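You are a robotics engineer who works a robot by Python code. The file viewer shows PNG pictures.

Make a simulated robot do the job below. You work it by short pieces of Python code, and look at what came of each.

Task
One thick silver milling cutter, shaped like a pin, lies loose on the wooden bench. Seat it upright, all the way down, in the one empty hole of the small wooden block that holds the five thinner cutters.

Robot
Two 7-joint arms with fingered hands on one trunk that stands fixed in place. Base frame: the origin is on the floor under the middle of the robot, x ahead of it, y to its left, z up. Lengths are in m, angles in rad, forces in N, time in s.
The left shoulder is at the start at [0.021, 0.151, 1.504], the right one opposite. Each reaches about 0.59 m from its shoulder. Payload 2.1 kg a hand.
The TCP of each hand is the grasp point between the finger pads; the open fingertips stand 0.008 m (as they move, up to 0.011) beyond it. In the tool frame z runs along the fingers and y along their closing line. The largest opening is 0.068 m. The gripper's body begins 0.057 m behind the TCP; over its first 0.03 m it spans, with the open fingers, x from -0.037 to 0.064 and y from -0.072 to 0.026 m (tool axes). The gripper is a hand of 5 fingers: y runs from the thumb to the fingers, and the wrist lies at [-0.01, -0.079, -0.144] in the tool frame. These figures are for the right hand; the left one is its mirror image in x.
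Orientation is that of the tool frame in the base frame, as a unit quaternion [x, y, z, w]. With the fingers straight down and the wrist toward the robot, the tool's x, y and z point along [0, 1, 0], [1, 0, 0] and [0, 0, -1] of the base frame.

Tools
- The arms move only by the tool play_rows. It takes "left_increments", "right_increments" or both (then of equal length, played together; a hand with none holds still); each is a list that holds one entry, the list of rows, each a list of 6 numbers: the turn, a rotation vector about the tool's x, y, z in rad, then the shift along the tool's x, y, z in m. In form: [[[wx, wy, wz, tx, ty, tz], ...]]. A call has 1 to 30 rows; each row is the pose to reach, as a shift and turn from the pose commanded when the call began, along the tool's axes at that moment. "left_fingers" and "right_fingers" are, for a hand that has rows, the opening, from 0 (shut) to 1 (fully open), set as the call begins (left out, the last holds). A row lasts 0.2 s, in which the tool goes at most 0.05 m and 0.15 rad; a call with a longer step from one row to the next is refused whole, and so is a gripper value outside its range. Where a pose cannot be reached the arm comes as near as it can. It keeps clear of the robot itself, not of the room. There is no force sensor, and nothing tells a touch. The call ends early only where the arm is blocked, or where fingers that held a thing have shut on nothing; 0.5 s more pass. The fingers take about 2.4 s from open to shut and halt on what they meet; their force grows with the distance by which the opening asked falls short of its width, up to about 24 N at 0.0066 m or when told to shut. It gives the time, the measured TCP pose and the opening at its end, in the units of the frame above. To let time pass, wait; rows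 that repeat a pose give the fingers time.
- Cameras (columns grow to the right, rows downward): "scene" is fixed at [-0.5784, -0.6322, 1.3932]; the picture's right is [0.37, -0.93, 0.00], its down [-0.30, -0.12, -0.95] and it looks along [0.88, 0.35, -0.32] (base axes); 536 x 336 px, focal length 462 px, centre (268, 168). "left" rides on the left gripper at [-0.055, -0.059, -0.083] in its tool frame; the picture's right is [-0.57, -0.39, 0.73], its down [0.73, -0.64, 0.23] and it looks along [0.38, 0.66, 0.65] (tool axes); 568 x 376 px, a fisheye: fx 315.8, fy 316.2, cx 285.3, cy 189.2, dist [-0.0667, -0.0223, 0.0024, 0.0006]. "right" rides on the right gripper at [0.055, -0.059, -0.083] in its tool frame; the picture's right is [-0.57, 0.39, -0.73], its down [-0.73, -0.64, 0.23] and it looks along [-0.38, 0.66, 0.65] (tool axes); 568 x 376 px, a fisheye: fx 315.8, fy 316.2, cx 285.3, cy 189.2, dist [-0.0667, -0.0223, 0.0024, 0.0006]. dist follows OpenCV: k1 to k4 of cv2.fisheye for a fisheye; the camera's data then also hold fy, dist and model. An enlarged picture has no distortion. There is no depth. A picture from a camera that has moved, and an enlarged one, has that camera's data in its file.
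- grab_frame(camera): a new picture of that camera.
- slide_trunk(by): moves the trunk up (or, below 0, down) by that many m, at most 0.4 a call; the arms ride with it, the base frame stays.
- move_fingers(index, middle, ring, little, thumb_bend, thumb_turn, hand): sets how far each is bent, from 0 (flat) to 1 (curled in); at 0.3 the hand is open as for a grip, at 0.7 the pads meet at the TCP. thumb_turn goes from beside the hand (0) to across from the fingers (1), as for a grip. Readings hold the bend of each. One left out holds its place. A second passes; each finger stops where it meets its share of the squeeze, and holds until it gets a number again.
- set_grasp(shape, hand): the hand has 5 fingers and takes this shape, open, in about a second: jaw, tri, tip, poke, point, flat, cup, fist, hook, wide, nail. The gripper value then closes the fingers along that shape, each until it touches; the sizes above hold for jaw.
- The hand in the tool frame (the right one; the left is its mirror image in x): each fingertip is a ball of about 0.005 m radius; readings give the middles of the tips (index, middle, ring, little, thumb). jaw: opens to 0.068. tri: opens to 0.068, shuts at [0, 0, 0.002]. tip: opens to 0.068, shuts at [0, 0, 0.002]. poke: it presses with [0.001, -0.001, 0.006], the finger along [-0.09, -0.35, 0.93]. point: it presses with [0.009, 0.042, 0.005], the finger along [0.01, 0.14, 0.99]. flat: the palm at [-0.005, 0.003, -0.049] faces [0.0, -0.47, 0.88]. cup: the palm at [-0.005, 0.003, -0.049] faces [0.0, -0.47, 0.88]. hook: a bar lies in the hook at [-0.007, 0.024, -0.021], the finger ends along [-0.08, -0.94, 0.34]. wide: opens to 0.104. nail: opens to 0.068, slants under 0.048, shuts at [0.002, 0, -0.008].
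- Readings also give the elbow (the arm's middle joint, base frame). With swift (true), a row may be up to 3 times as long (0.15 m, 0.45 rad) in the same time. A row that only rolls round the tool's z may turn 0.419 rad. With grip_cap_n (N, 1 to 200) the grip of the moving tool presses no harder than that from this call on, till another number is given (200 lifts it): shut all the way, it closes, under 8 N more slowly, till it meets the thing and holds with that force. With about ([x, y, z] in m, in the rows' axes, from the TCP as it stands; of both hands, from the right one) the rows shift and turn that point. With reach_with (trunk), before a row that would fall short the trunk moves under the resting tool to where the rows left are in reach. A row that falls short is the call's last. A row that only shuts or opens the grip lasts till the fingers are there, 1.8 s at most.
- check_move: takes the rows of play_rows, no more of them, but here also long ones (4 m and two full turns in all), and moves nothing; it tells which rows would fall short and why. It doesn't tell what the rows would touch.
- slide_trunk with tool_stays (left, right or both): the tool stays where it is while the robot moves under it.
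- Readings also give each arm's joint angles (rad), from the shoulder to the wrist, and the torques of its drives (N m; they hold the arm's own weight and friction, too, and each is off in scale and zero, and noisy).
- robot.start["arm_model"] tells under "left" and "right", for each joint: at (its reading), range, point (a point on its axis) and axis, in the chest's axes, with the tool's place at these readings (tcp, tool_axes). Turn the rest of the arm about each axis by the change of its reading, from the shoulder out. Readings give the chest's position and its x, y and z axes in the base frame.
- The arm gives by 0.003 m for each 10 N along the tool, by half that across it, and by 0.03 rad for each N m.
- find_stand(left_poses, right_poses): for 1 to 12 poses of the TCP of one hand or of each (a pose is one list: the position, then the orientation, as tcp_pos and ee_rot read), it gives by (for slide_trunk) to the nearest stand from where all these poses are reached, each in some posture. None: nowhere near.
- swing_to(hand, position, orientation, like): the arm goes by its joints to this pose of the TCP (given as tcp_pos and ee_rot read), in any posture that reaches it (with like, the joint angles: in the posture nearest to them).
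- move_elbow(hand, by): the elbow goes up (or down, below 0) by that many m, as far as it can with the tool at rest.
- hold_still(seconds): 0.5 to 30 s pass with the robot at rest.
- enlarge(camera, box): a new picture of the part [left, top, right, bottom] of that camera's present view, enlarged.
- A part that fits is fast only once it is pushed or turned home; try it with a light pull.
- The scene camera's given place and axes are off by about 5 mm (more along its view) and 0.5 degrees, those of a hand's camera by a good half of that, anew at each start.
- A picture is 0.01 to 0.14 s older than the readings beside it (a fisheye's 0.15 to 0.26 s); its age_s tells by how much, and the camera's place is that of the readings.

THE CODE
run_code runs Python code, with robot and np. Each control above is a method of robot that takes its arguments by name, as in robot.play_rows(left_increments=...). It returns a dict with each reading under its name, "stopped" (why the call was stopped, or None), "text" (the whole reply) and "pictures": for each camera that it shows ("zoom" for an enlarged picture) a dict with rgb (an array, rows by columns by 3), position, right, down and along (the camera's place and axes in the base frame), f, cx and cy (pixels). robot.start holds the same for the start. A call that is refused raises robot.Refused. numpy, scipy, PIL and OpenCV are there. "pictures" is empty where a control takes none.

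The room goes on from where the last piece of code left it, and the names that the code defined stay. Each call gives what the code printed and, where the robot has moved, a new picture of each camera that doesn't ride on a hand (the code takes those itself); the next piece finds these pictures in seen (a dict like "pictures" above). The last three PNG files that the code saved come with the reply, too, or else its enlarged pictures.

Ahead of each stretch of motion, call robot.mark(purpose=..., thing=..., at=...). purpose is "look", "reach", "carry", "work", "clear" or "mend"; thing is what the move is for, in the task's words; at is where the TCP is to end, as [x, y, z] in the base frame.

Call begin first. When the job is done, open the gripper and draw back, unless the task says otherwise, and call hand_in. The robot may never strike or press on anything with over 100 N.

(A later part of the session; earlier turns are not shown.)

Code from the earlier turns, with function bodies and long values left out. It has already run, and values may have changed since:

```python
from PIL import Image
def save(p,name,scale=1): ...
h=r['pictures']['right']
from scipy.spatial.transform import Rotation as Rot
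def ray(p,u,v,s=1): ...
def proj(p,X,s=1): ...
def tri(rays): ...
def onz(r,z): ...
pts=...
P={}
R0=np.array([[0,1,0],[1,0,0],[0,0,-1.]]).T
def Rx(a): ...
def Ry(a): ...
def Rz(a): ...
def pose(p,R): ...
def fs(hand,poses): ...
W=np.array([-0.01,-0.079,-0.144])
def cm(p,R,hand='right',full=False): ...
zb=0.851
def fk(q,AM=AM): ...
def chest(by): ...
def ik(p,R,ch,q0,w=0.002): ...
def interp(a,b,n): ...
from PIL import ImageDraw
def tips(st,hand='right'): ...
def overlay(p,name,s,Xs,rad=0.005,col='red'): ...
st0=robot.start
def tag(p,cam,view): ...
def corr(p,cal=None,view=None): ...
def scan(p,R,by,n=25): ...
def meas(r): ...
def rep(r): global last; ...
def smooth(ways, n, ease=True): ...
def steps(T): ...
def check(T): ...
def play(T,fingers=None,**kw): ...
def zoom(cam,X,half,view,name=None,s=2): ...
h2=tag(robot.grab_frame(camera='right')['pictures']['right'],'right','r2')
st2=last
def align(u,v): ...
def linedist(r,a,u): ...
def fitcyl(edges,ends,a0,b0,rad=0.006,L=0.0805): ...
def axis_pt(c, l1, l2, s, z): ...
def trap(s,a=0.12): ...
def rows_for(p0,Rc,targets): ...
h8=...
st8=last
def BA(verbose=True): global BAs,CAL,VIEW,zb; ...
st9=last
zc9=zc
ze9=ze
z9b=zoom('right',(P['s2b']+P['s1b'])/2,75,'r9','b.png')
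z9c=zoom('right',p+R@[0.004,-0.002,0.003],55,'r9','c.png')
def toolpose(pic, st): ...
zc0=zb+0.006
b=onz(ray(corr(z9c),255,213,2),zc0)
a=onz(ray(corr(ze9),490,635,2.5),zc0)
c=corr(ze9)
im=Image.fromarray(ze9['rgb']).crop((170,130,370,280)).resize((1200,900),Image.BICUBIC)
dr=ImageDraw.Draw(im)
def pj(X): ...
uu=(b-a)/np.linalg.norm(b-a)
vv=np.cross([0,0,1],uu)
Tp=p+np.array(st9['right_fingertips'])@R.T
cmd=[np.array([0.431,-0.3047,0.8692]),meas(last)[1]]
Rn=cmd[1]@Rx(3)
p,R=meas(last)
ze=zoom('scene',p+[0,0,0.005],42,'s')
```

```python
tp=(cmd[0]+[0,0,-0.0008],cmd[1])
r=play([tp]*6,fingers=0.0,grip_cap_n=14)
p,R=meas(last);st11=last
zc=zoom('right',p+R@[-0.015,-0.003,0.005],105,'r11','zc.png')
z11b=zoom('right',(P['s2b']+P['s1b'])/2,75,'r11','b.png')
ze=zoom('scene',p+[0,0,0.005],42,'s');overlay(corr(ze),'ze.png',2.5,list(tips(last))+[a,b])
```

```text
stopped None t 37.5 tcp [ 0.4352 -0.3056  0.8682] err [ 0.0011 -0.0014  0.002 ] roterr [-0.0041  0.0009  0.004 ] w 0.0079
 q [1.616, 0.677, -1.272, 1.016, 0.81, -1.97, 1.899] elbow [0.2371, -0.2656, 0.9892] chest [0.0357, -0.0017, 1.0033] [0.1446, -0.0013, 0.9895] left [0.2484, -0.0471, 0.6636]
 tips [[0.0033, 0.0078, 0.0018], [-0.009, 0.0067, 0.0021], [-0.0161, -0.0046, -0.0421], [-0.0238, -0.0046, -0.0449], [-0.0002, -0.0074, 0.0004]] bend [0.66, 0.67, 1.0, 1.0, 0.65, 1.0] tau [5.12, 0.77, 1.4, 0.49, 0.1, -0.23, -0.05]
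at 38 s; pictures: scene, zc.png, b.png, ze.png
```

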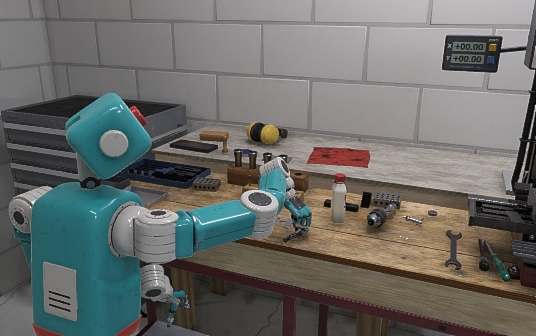

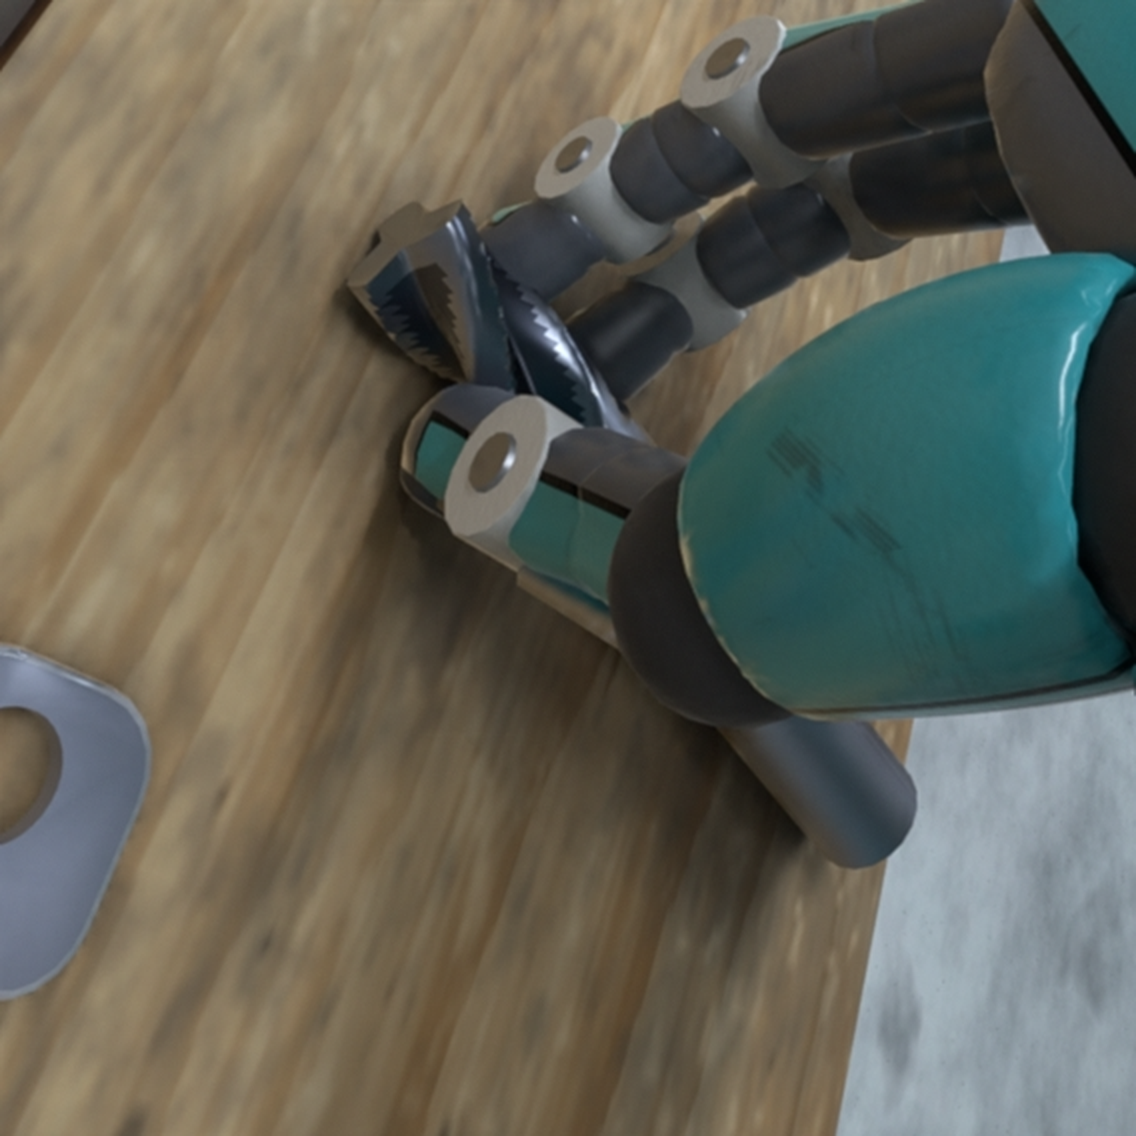

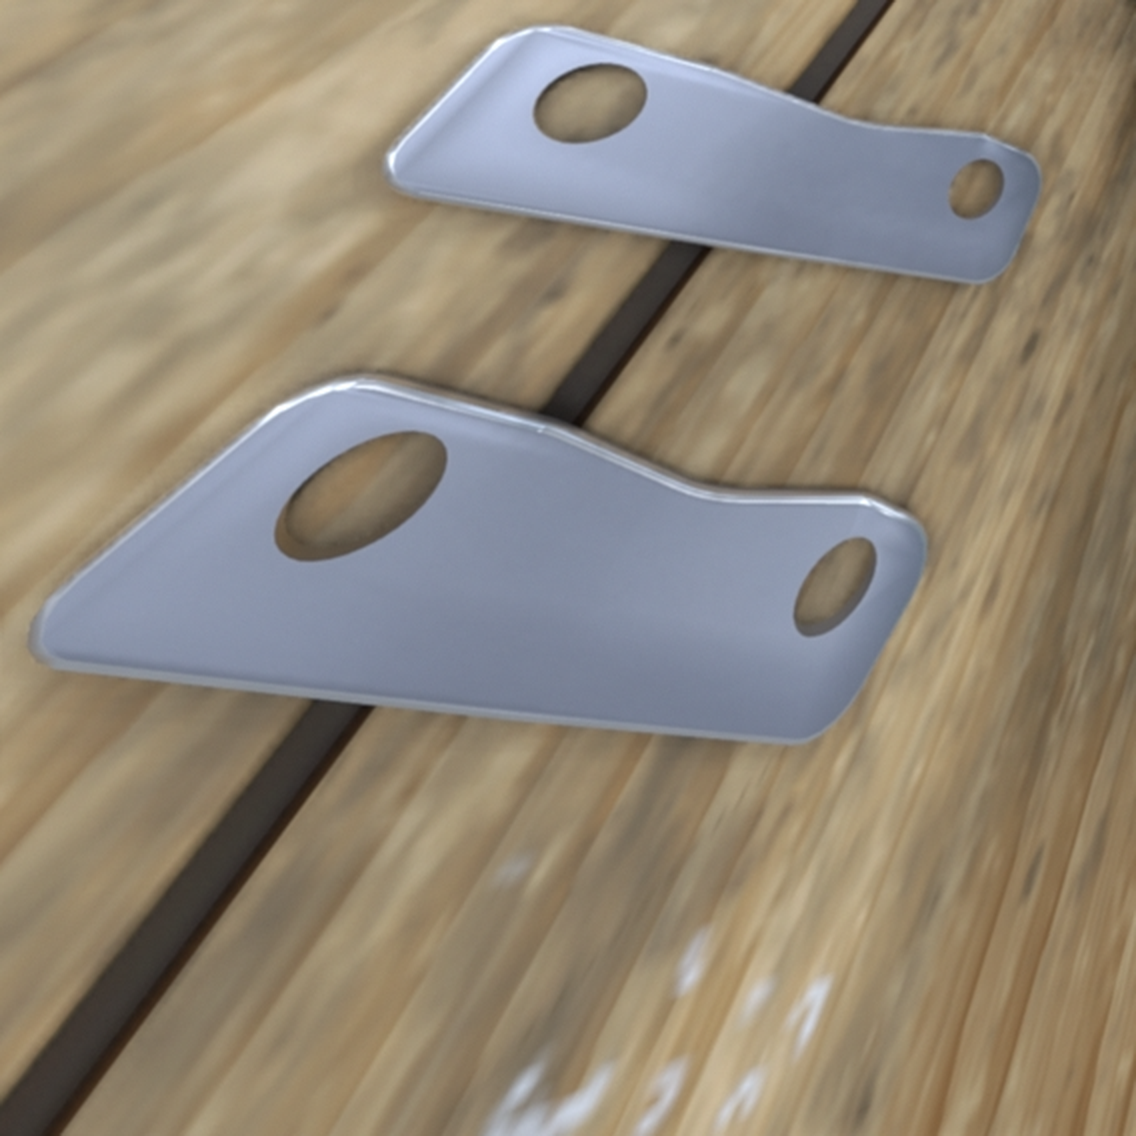

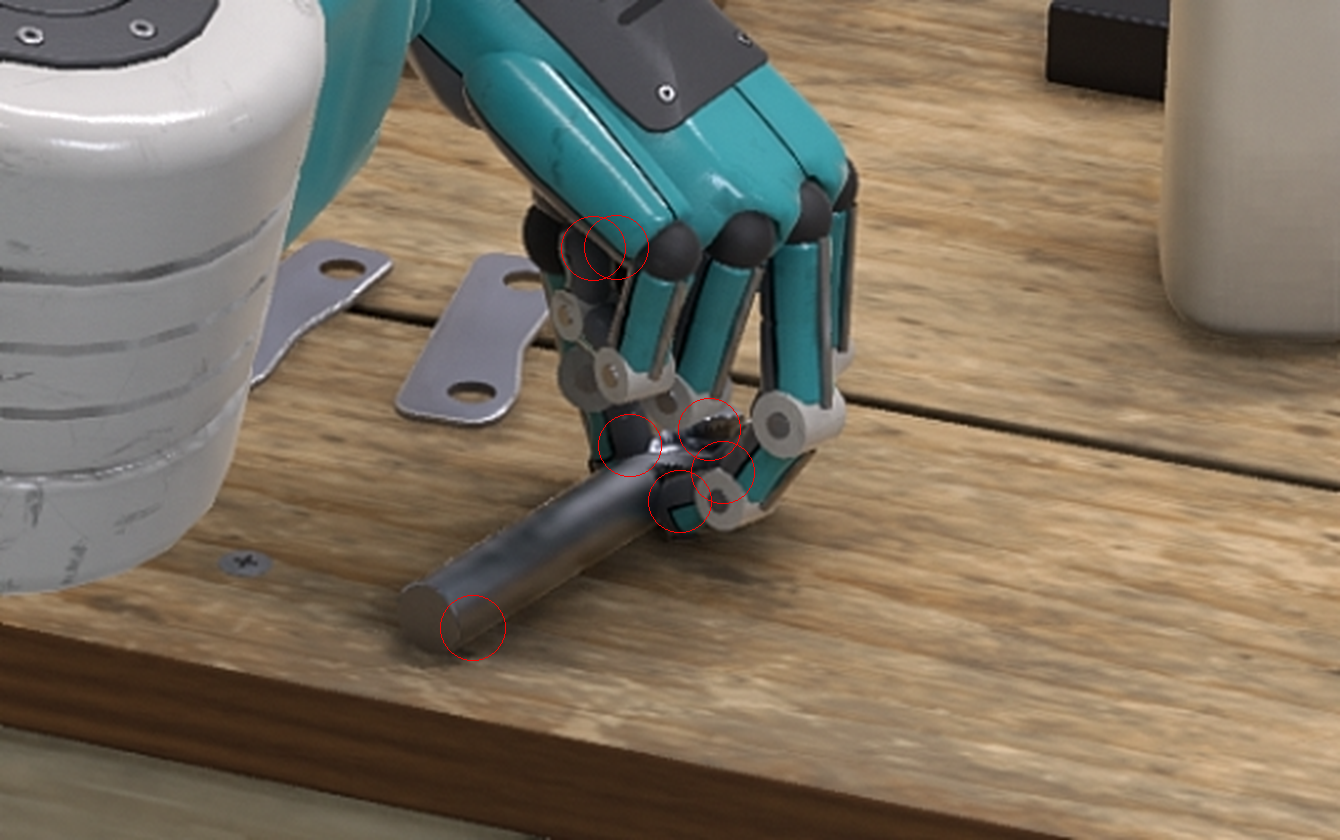

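```python
zc11=zc;ze11=ze
pts['s2a']+=[(z11b,977,188,2)];pts['s2b']+=[(z11b,593,102,2)];pts['s1b']+=[(z11b,367,493,2)];pts['s1a']+=[(z11b,837,585,2)]
robot.mark(purpose='carry',thing='thick silver milling cutter',at=[0.609,-0.236,0.932])
cmd=list(meas(last))
r=play(smooth([(cmd[0]+[0,0,0.022],cmd[1])],5))
p,R=meas(last);st12=last
zc=zoom('right',p+R@[-0.015,-0.003,0.005],105,'r12','zc.png')
z12b=zoom('right',(P['s2b']+P['s1b'])/2,65,'r12','b.png')
ze=zoom('scene',p+[0,0,-0.005],42,'s');overlay(corr(ze),'ze.png',2.5,list(tips(last)))
```

```text
stopped None t 38.8 tcp [ 0.437  -0.3059  0.8898] err [ 0.0018 -0.0003 -0.0004] roterr [ 0.      0.0001 -0.006 ] w 0.006
 q [1.672, 0.663, -1.265, 0.99, 0.803, -2.014, 1.855] elbow [0.2386, -0.2655, 1.0018] chest [0.0358, -0.002, 1.0032] [0.1447, -0.0016, 0.9895] left [0.2484, -0.0472, 0.6636]
 tips [[0.0056, 0.0063, 0.0023], [-0.0074, 0.0087, 0.003], [-0.0164, -0.0036, -0.0428], [-0.024, -0.0034, -0.0457], [-0.003, -0.0075, 0.0007]] bend [0.67, 0.65, 1.0, 1.0, 0.65, 1.0] tau [6.89, -0.33, 1.83, 0.67, -0.22, -0.06, -0.01]
at 39 s; pictures: scene, zc.png, b.png, ze.png
```

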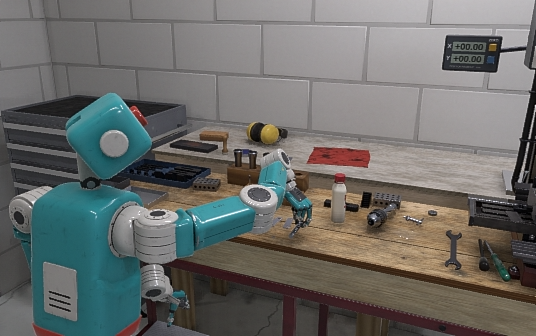

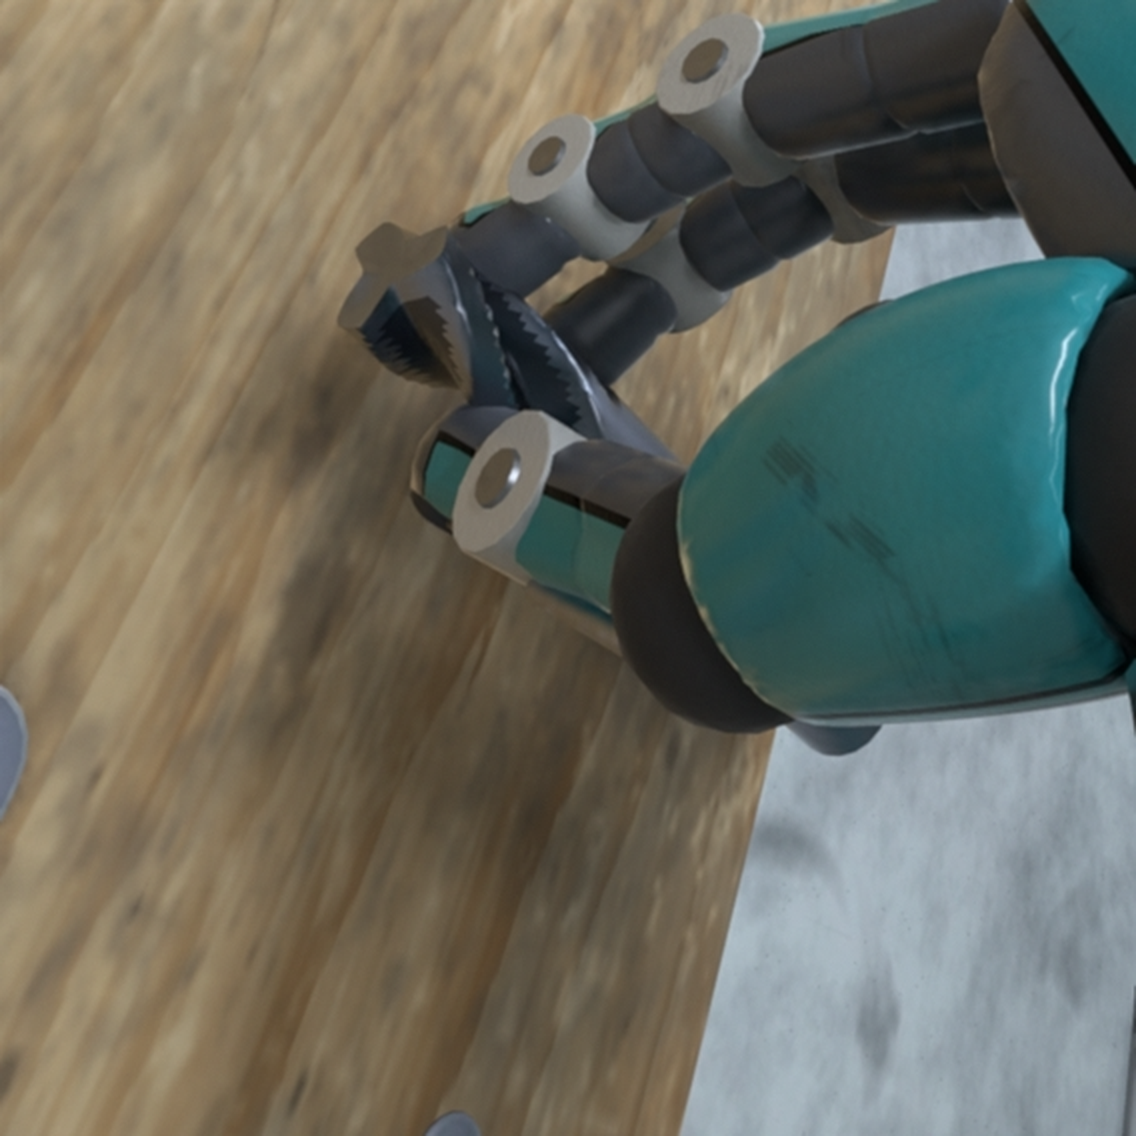

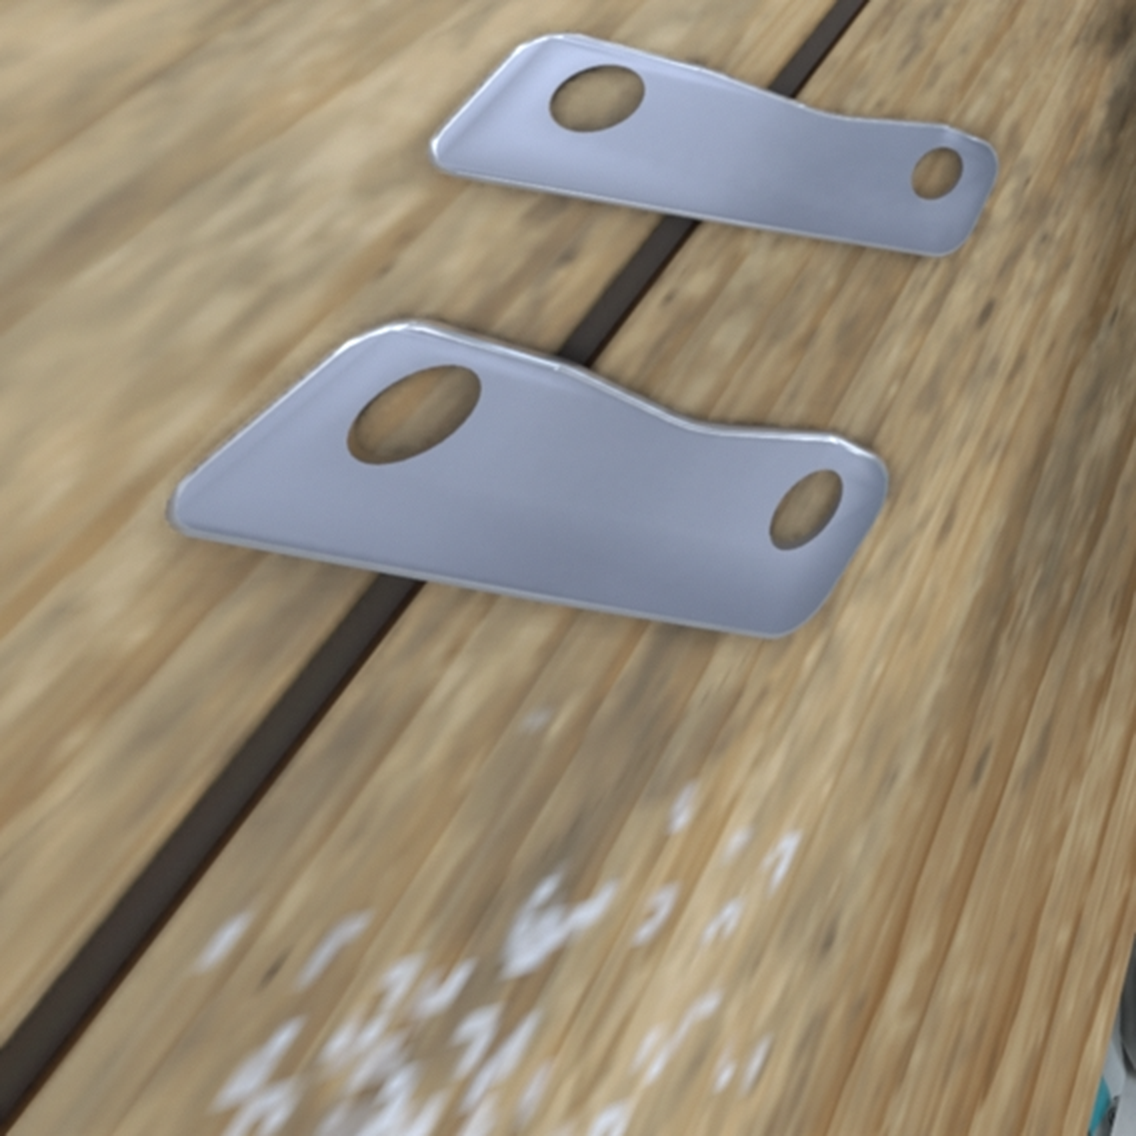

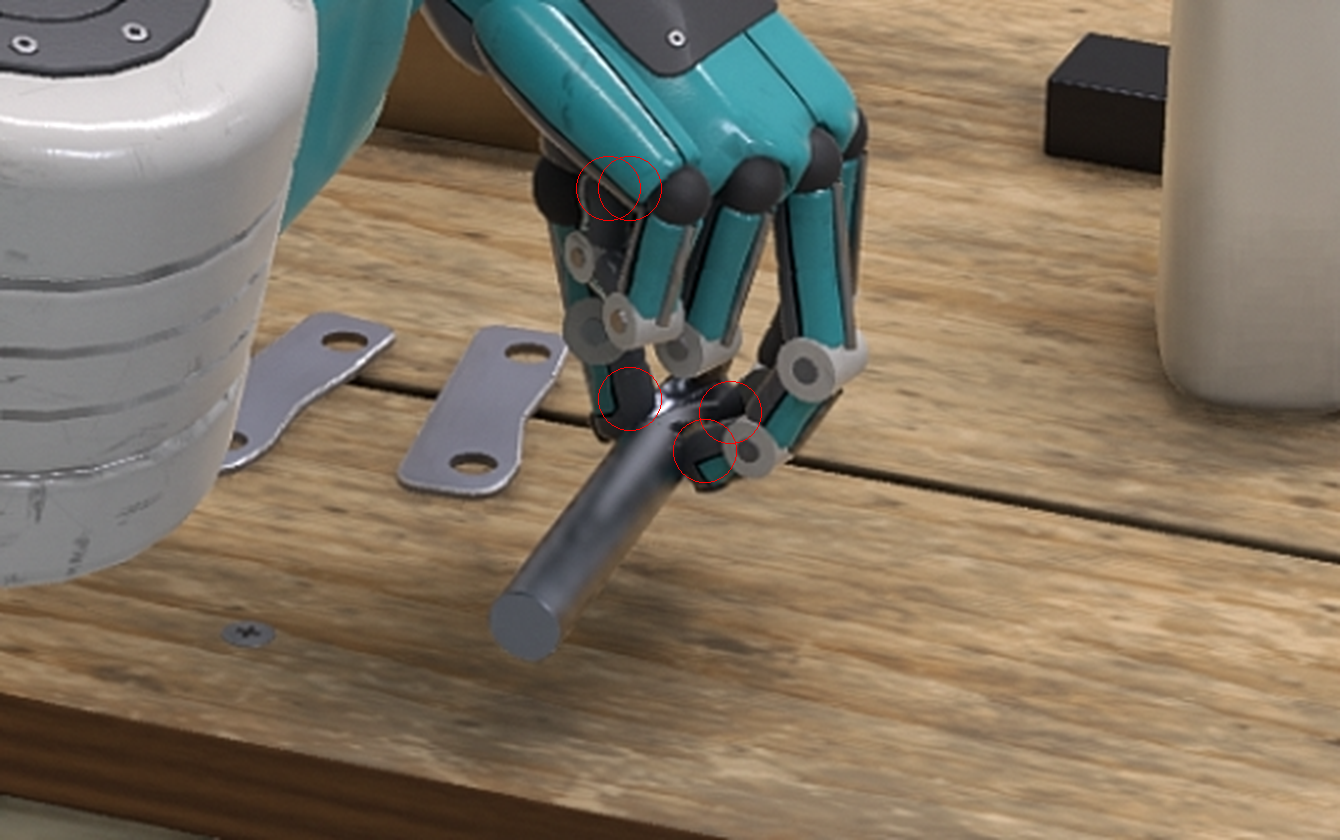

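```python
zc12=zc;ze12=ze
pts['s2a']+=[(z12b,937,173,2)];pts['s2b']+=[(z12b,599,98,2),(ze12,528,352,2.5)];pts['s1b']+=[(z12b,418,413,2)];pts['s1a']+=[(z12b,807,509,2)]
BA(False)
p,R=toolpose(zc12,st12);print(p)
c=corr(ze12);ch_=corr(zc12)
ed=[ray(c,x,y,2.5) for x,y in [(499,600),(615,440),(553,648),(678,484)]]+[ray(ch_,x,y,2) for x,y in [(613,390),(682,464)]]
a,b,e=fitcyl(ed,[(ray(c,525,625,2.5),0,1),(ray(ch_,393,271,2),1,1),(ray(ch_,836,708,2),0,0.5)],p+R@[-0.062,0,0.01],p+R@[0.018,0,0.003])
at,bt=R.T@(a-p),R.T@(b-p);print(a,b,e,at,bt)
print(tri([ray(c,525,625,2.5),ray(ch_,836,708,2)]))
print(P['hole'])
```

```text
cal {'scene': array([-0.0057, -0.0025, -0.0039, -0.0015, -0.0061, -0.0085]), 'right': array([ 0.0005, -0.0018, -0.0024, -0.0019,  0.0022,  0.0047]), 'left': array([ 0.0026, -0.0005,  0.0018, -0.0002,  0.0016,  0.0015])} 
sd {'scene': array([0.0021, 0.0014, 0.0016, 0.0013, 0.0019, 0.0012]), 'right': array([0.0005, 0.0004, 0.0005, 0.0018, 0.0019, 0.0019]), 'left': array([0.001 , 0.001 , 0.0015, 0.0027, 0.0027, 0.0025])} 
views {'l0': array([ 0.0004, -0.0001,  0.0001, -0.    ,  0.0003,  0.0002]), 'r0': array([-0.0001,  0.0007, -0.0005,  0.0006, -0.0001,  0.0013]), 'r1': array([ 0.0006, -0.0004,  0.0002,  0.0001,  0.0014,  0.0008]), 'r11': array([-0.0004, -0.0006, -0.0009, -0.0013, -0.    ,  0.0013]), 'r12': array([-0.0007, -0.0001,  0.0017,  0.0002,  0.0006,  0.0009]), 'r2': array([-0.0006, -0.0003, -0.0002, -0.0021, -0.0008,  0.    ]), 'r3': array([ 0.0004, -0.001 ,  0.0003,  0.0007,  0.0002, -0.0005]), 'r6': array([-0.0008, -0.0004, -0.0001,  0.0003, -0.0007, -0.    ]), 'r8': array([ 0.0018,  0.0003, -0.001 ,  0.0018, -0.0004, -0.0024]), 'r9': array([-0.0002,  0.0015,  0.0003, -0.0005,  0.0001, -0.0006])} 
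zb 0.8590299806482508 +- 0.0006878148873011605 cost 46.83469665699524 n 196 sd hole [0.0008 0.0005 0.0007]
[ 0.4366 -0.3068  0.8882]
[ 0.3738 -0.3016  0.8788] [ 0.4534 -0.3056  0.8877] 0.3299252519311849 [-0.0627  0.0067  0.0091] [ 0.0163 -0.0041  0.0007]
(array([ 0.3744, -0.3009,  0.8789]), array([0.0008, 0.0008]))
[ 0.6115 -0.2354  0.8933]
at 39 s; pictures: none, as the robot has not moved
```

```python
def upright(at,bt,az):
    Rb=Rz(az-90)@Rx(90)@R0
    return align(Rb@(bt-at),[0,0,1])@Rb
RI=upright(at,bt,17)
pe=P['hole']+[-0.012,-0.003,0.022]-RI@at;print(pe,pe+RI@W)
cmd=[p.copy(),meas(last)[1]]
Rmid=Rot.from_rotvec(0.42*Rot.from_matrix(RI@cmd[1].T).as_rotvec()).as_matrix()@cmd[1]
T=smooth([([0.465,-0.275,0.985],Rmid),(pe,RI)],22)
for pt_,Rt in T[::2]+T[-1:]: print(pt_,pt_+Rt@at,pt_+Rt@W)
if check(T+[(P['hole']+[0,0,0.004]-RI@at,RI),(P['hole']+[0,0,-0.027]-RI@at,RI)]):
    r=play(T)
    p,R=meas(last);st13=last
    h13=tag(robot.grab_frame(camera='right')['pictures']['right'],'right','r13');save(h13,'h.png',2)
    zc=zoom('right',p+R@[-0.025,-0.003,0.005],105,'r13');overlay(corr(zc),'zc.png',2,[p+R@at,p+R@bt,P['hole']],rad=0.001)
    ze=zoom('scene',P['hole']+[0,0,0.025],42,'s');overlay(corr(ze),'ze.png',2.5,[p+R@at,p+R@bt,P['hole']],rad=0.001)
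```

```text
[ 0.5978 -0.2409  0.9789] [ 0.4374 -0.2077  0.9947]
[ 0.4378 -0.3055  0.8919] [ 0.3752 -0.3006  0.881 ] [ 0.4371 -0.2336  1.0398]
[ 0.4416 -0.3018  0.9025] [ 0.3799 -0.2976  0.8872] [ 0.4294 -0.2311  1.0505]
[ 0.4483 -0.2966  0.9164] [ 0.3884 -0.2933  0.8947] [ 0.4194 -0.2278  1.063 ]
[ 0.4585 -0.29    0.9317] [ 0.402  -0.2877  0.9022] [ 0.4086 -0.2241  1.0739]
[ 0.4728 -0.2825  0.9465] [ 0.4217 -0.281   0.9085] [ 0.3992 -0.2205  1.0799]
[ 0.4911 -0.2744  0.9593] [ 0.4474 -0.2736  0.9129] [ 0.3933 -0.2172  1.0786]
[ 0.5126 -0.2662  0.9689] [ 0.478  -0.2657  0.9154] [ 0.3929 -0.2145  1.0693]
[ 0.5356 -0.2585  0.9751] [ 0.5111 -0.2579  0.9163] [ 0.3985 -0.2123  1.0534]
[ 0.5582 -0.2516  0.9782] [ 0.5435 -0.2506  0.9163] [ 0.4089 -0.2106  1.034 ]
[ 0.5779 -0.2461  0.9792] [ 0.5715 -0.2444  0.9159] [ 0.4216 -0.2091  1.015 ]
[ 0.5927 -0.2422  0.9791] [ 0.5924 -0.2399  0.9154] [ 0.4331 -0.2081  1.    ]
[ 0.5978 -0.2409  0.9789] [ 0.5995 -0.2384  0.9153] [ 0.4374 -0.2077  0.9947]
(np.float64(0.031000000000000028), 0.09364349316946184)
every row is in reach
right fingertips at the last pose, as now bent (base frame): [[0.613, -0.243, 0.936], [0.613, -0.243, 0.923], [0.565, -0.245, 0.919], [0.56, -0.244, 0.913], [0.607, -0.228, 0.929]]
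stopped None t 43.7 tcp [ 0.5934 -0.2375  0.9802] err [-0.0044  0.0034  0.0013] roterr [ 0.0032  0.0028 -0.0003] w 0.0069
 q [1.443, 0.625, -1.035, 1.134, 0.089, -0.846, 2.705] elbow [0.2371, -0.2621, 0.9625] chest [0.0362, -0.0021, 1.0014] [0.1455, -0.0015, 0.9894] left [0.2483, -0.0473, 0.6636]
 tips [[0.0067, 0.0064, 0.0019], [-0.0079, 0.0085, 0.002], [-0.0164, -0.0036, -0.0428], [-0.024, -0.0034, -0.0457], [-0.0008, -0.0086, 0.0016]] bend [0.67, 0.67, 1.0, 1.0, 0.65, 1.0] tau [7.21, 0.11, 2.07, 0.95, -0.35, 0.3, 0.02]
at 44 s; pictures: scene, h.png, zc.png, ze.png
```

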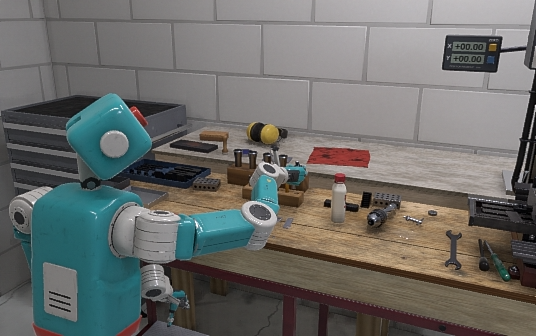

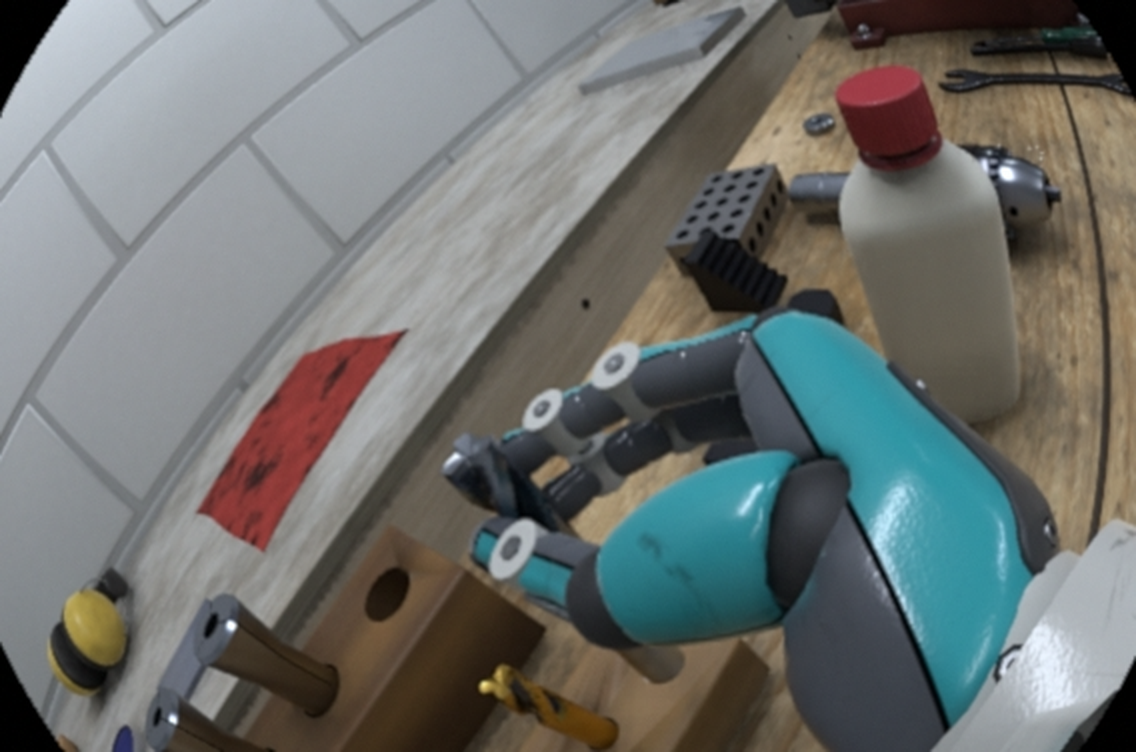

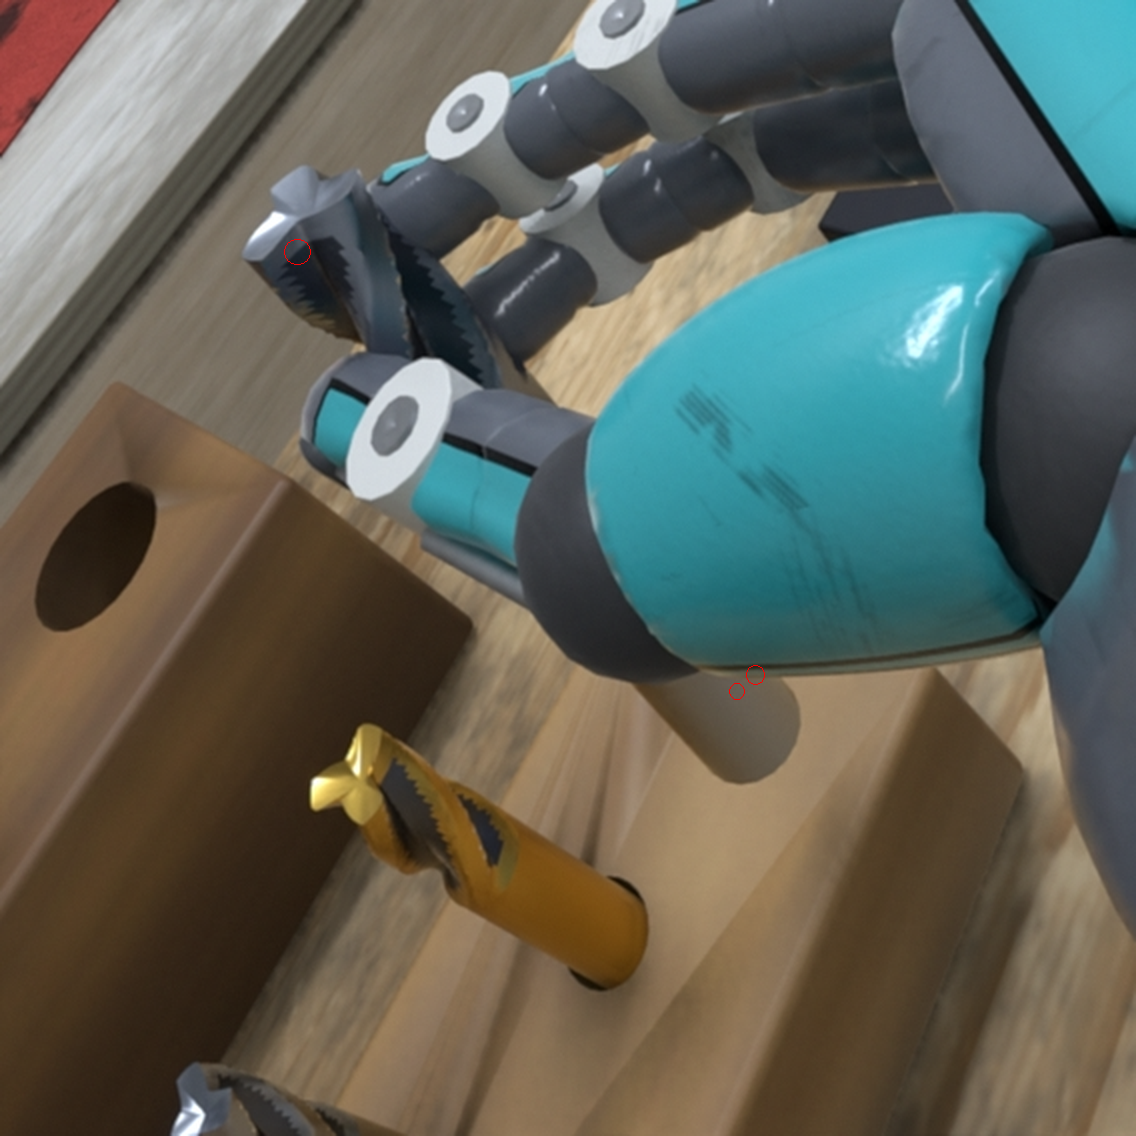

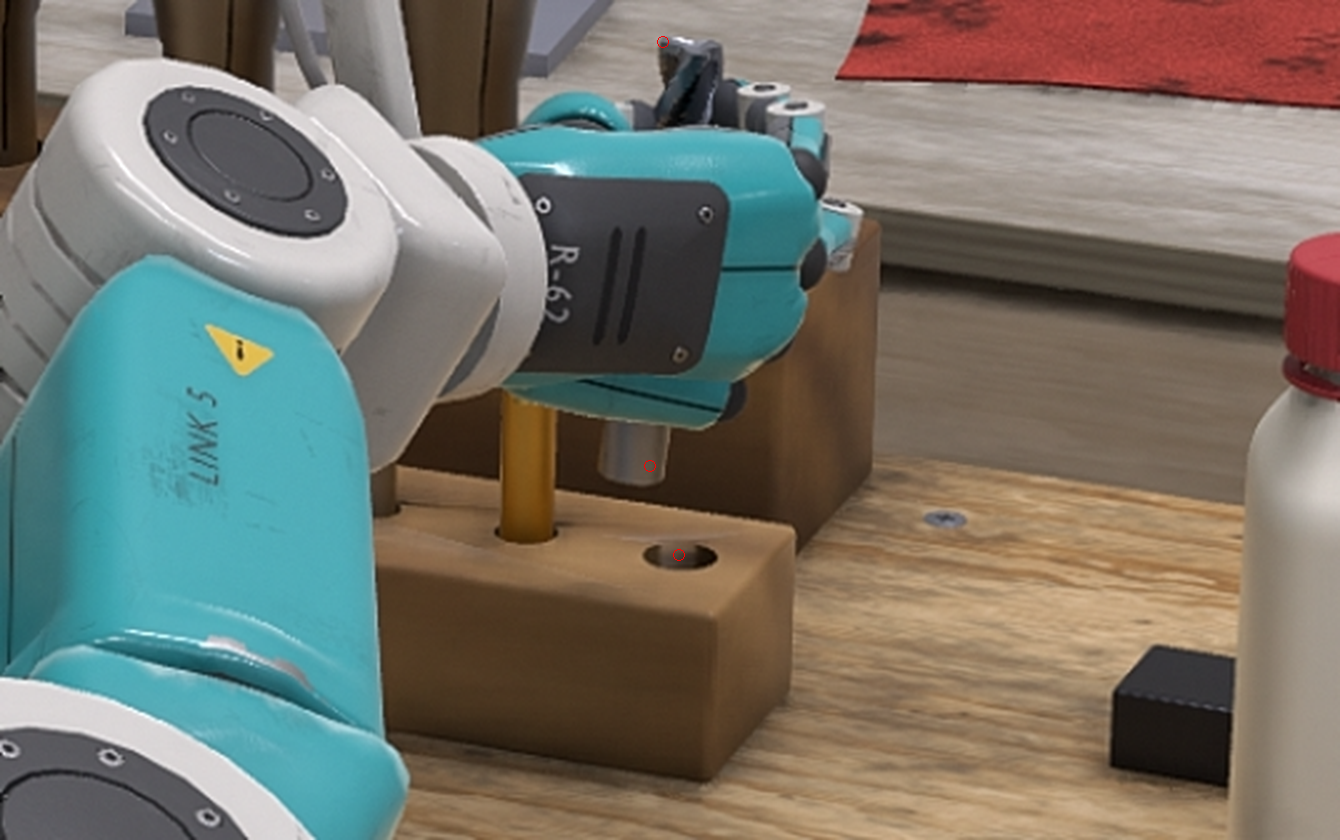

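```python
zc13=zc;ze13=ze
def hz(box,view,name=None):
    z=tag(robot.enlarge(camera='right',box=box)['pictures']['zoom'],'right',view)
    if name: save(z,name,2)
    return z
def sz(name=None,box=[271,172,319,202],s=2.5):
    z=tag(robot.enlarge(camera='scene',box=box)['pictures']['zoom'],'scene','s')
    if name: save(z,name,s)
    return z
zA=hz([280,306,350,376],'r13','a.png')
zB=hz([170,205,285,320],'r13','b.png')
zS=sz('c.png',[264,158,328,198]);print(zS['f'],zS['rgb'].shape)
```

```text
3865.7 (336, 536, 3)
at 44 s; pictures: a.png, b.png, c.png
```

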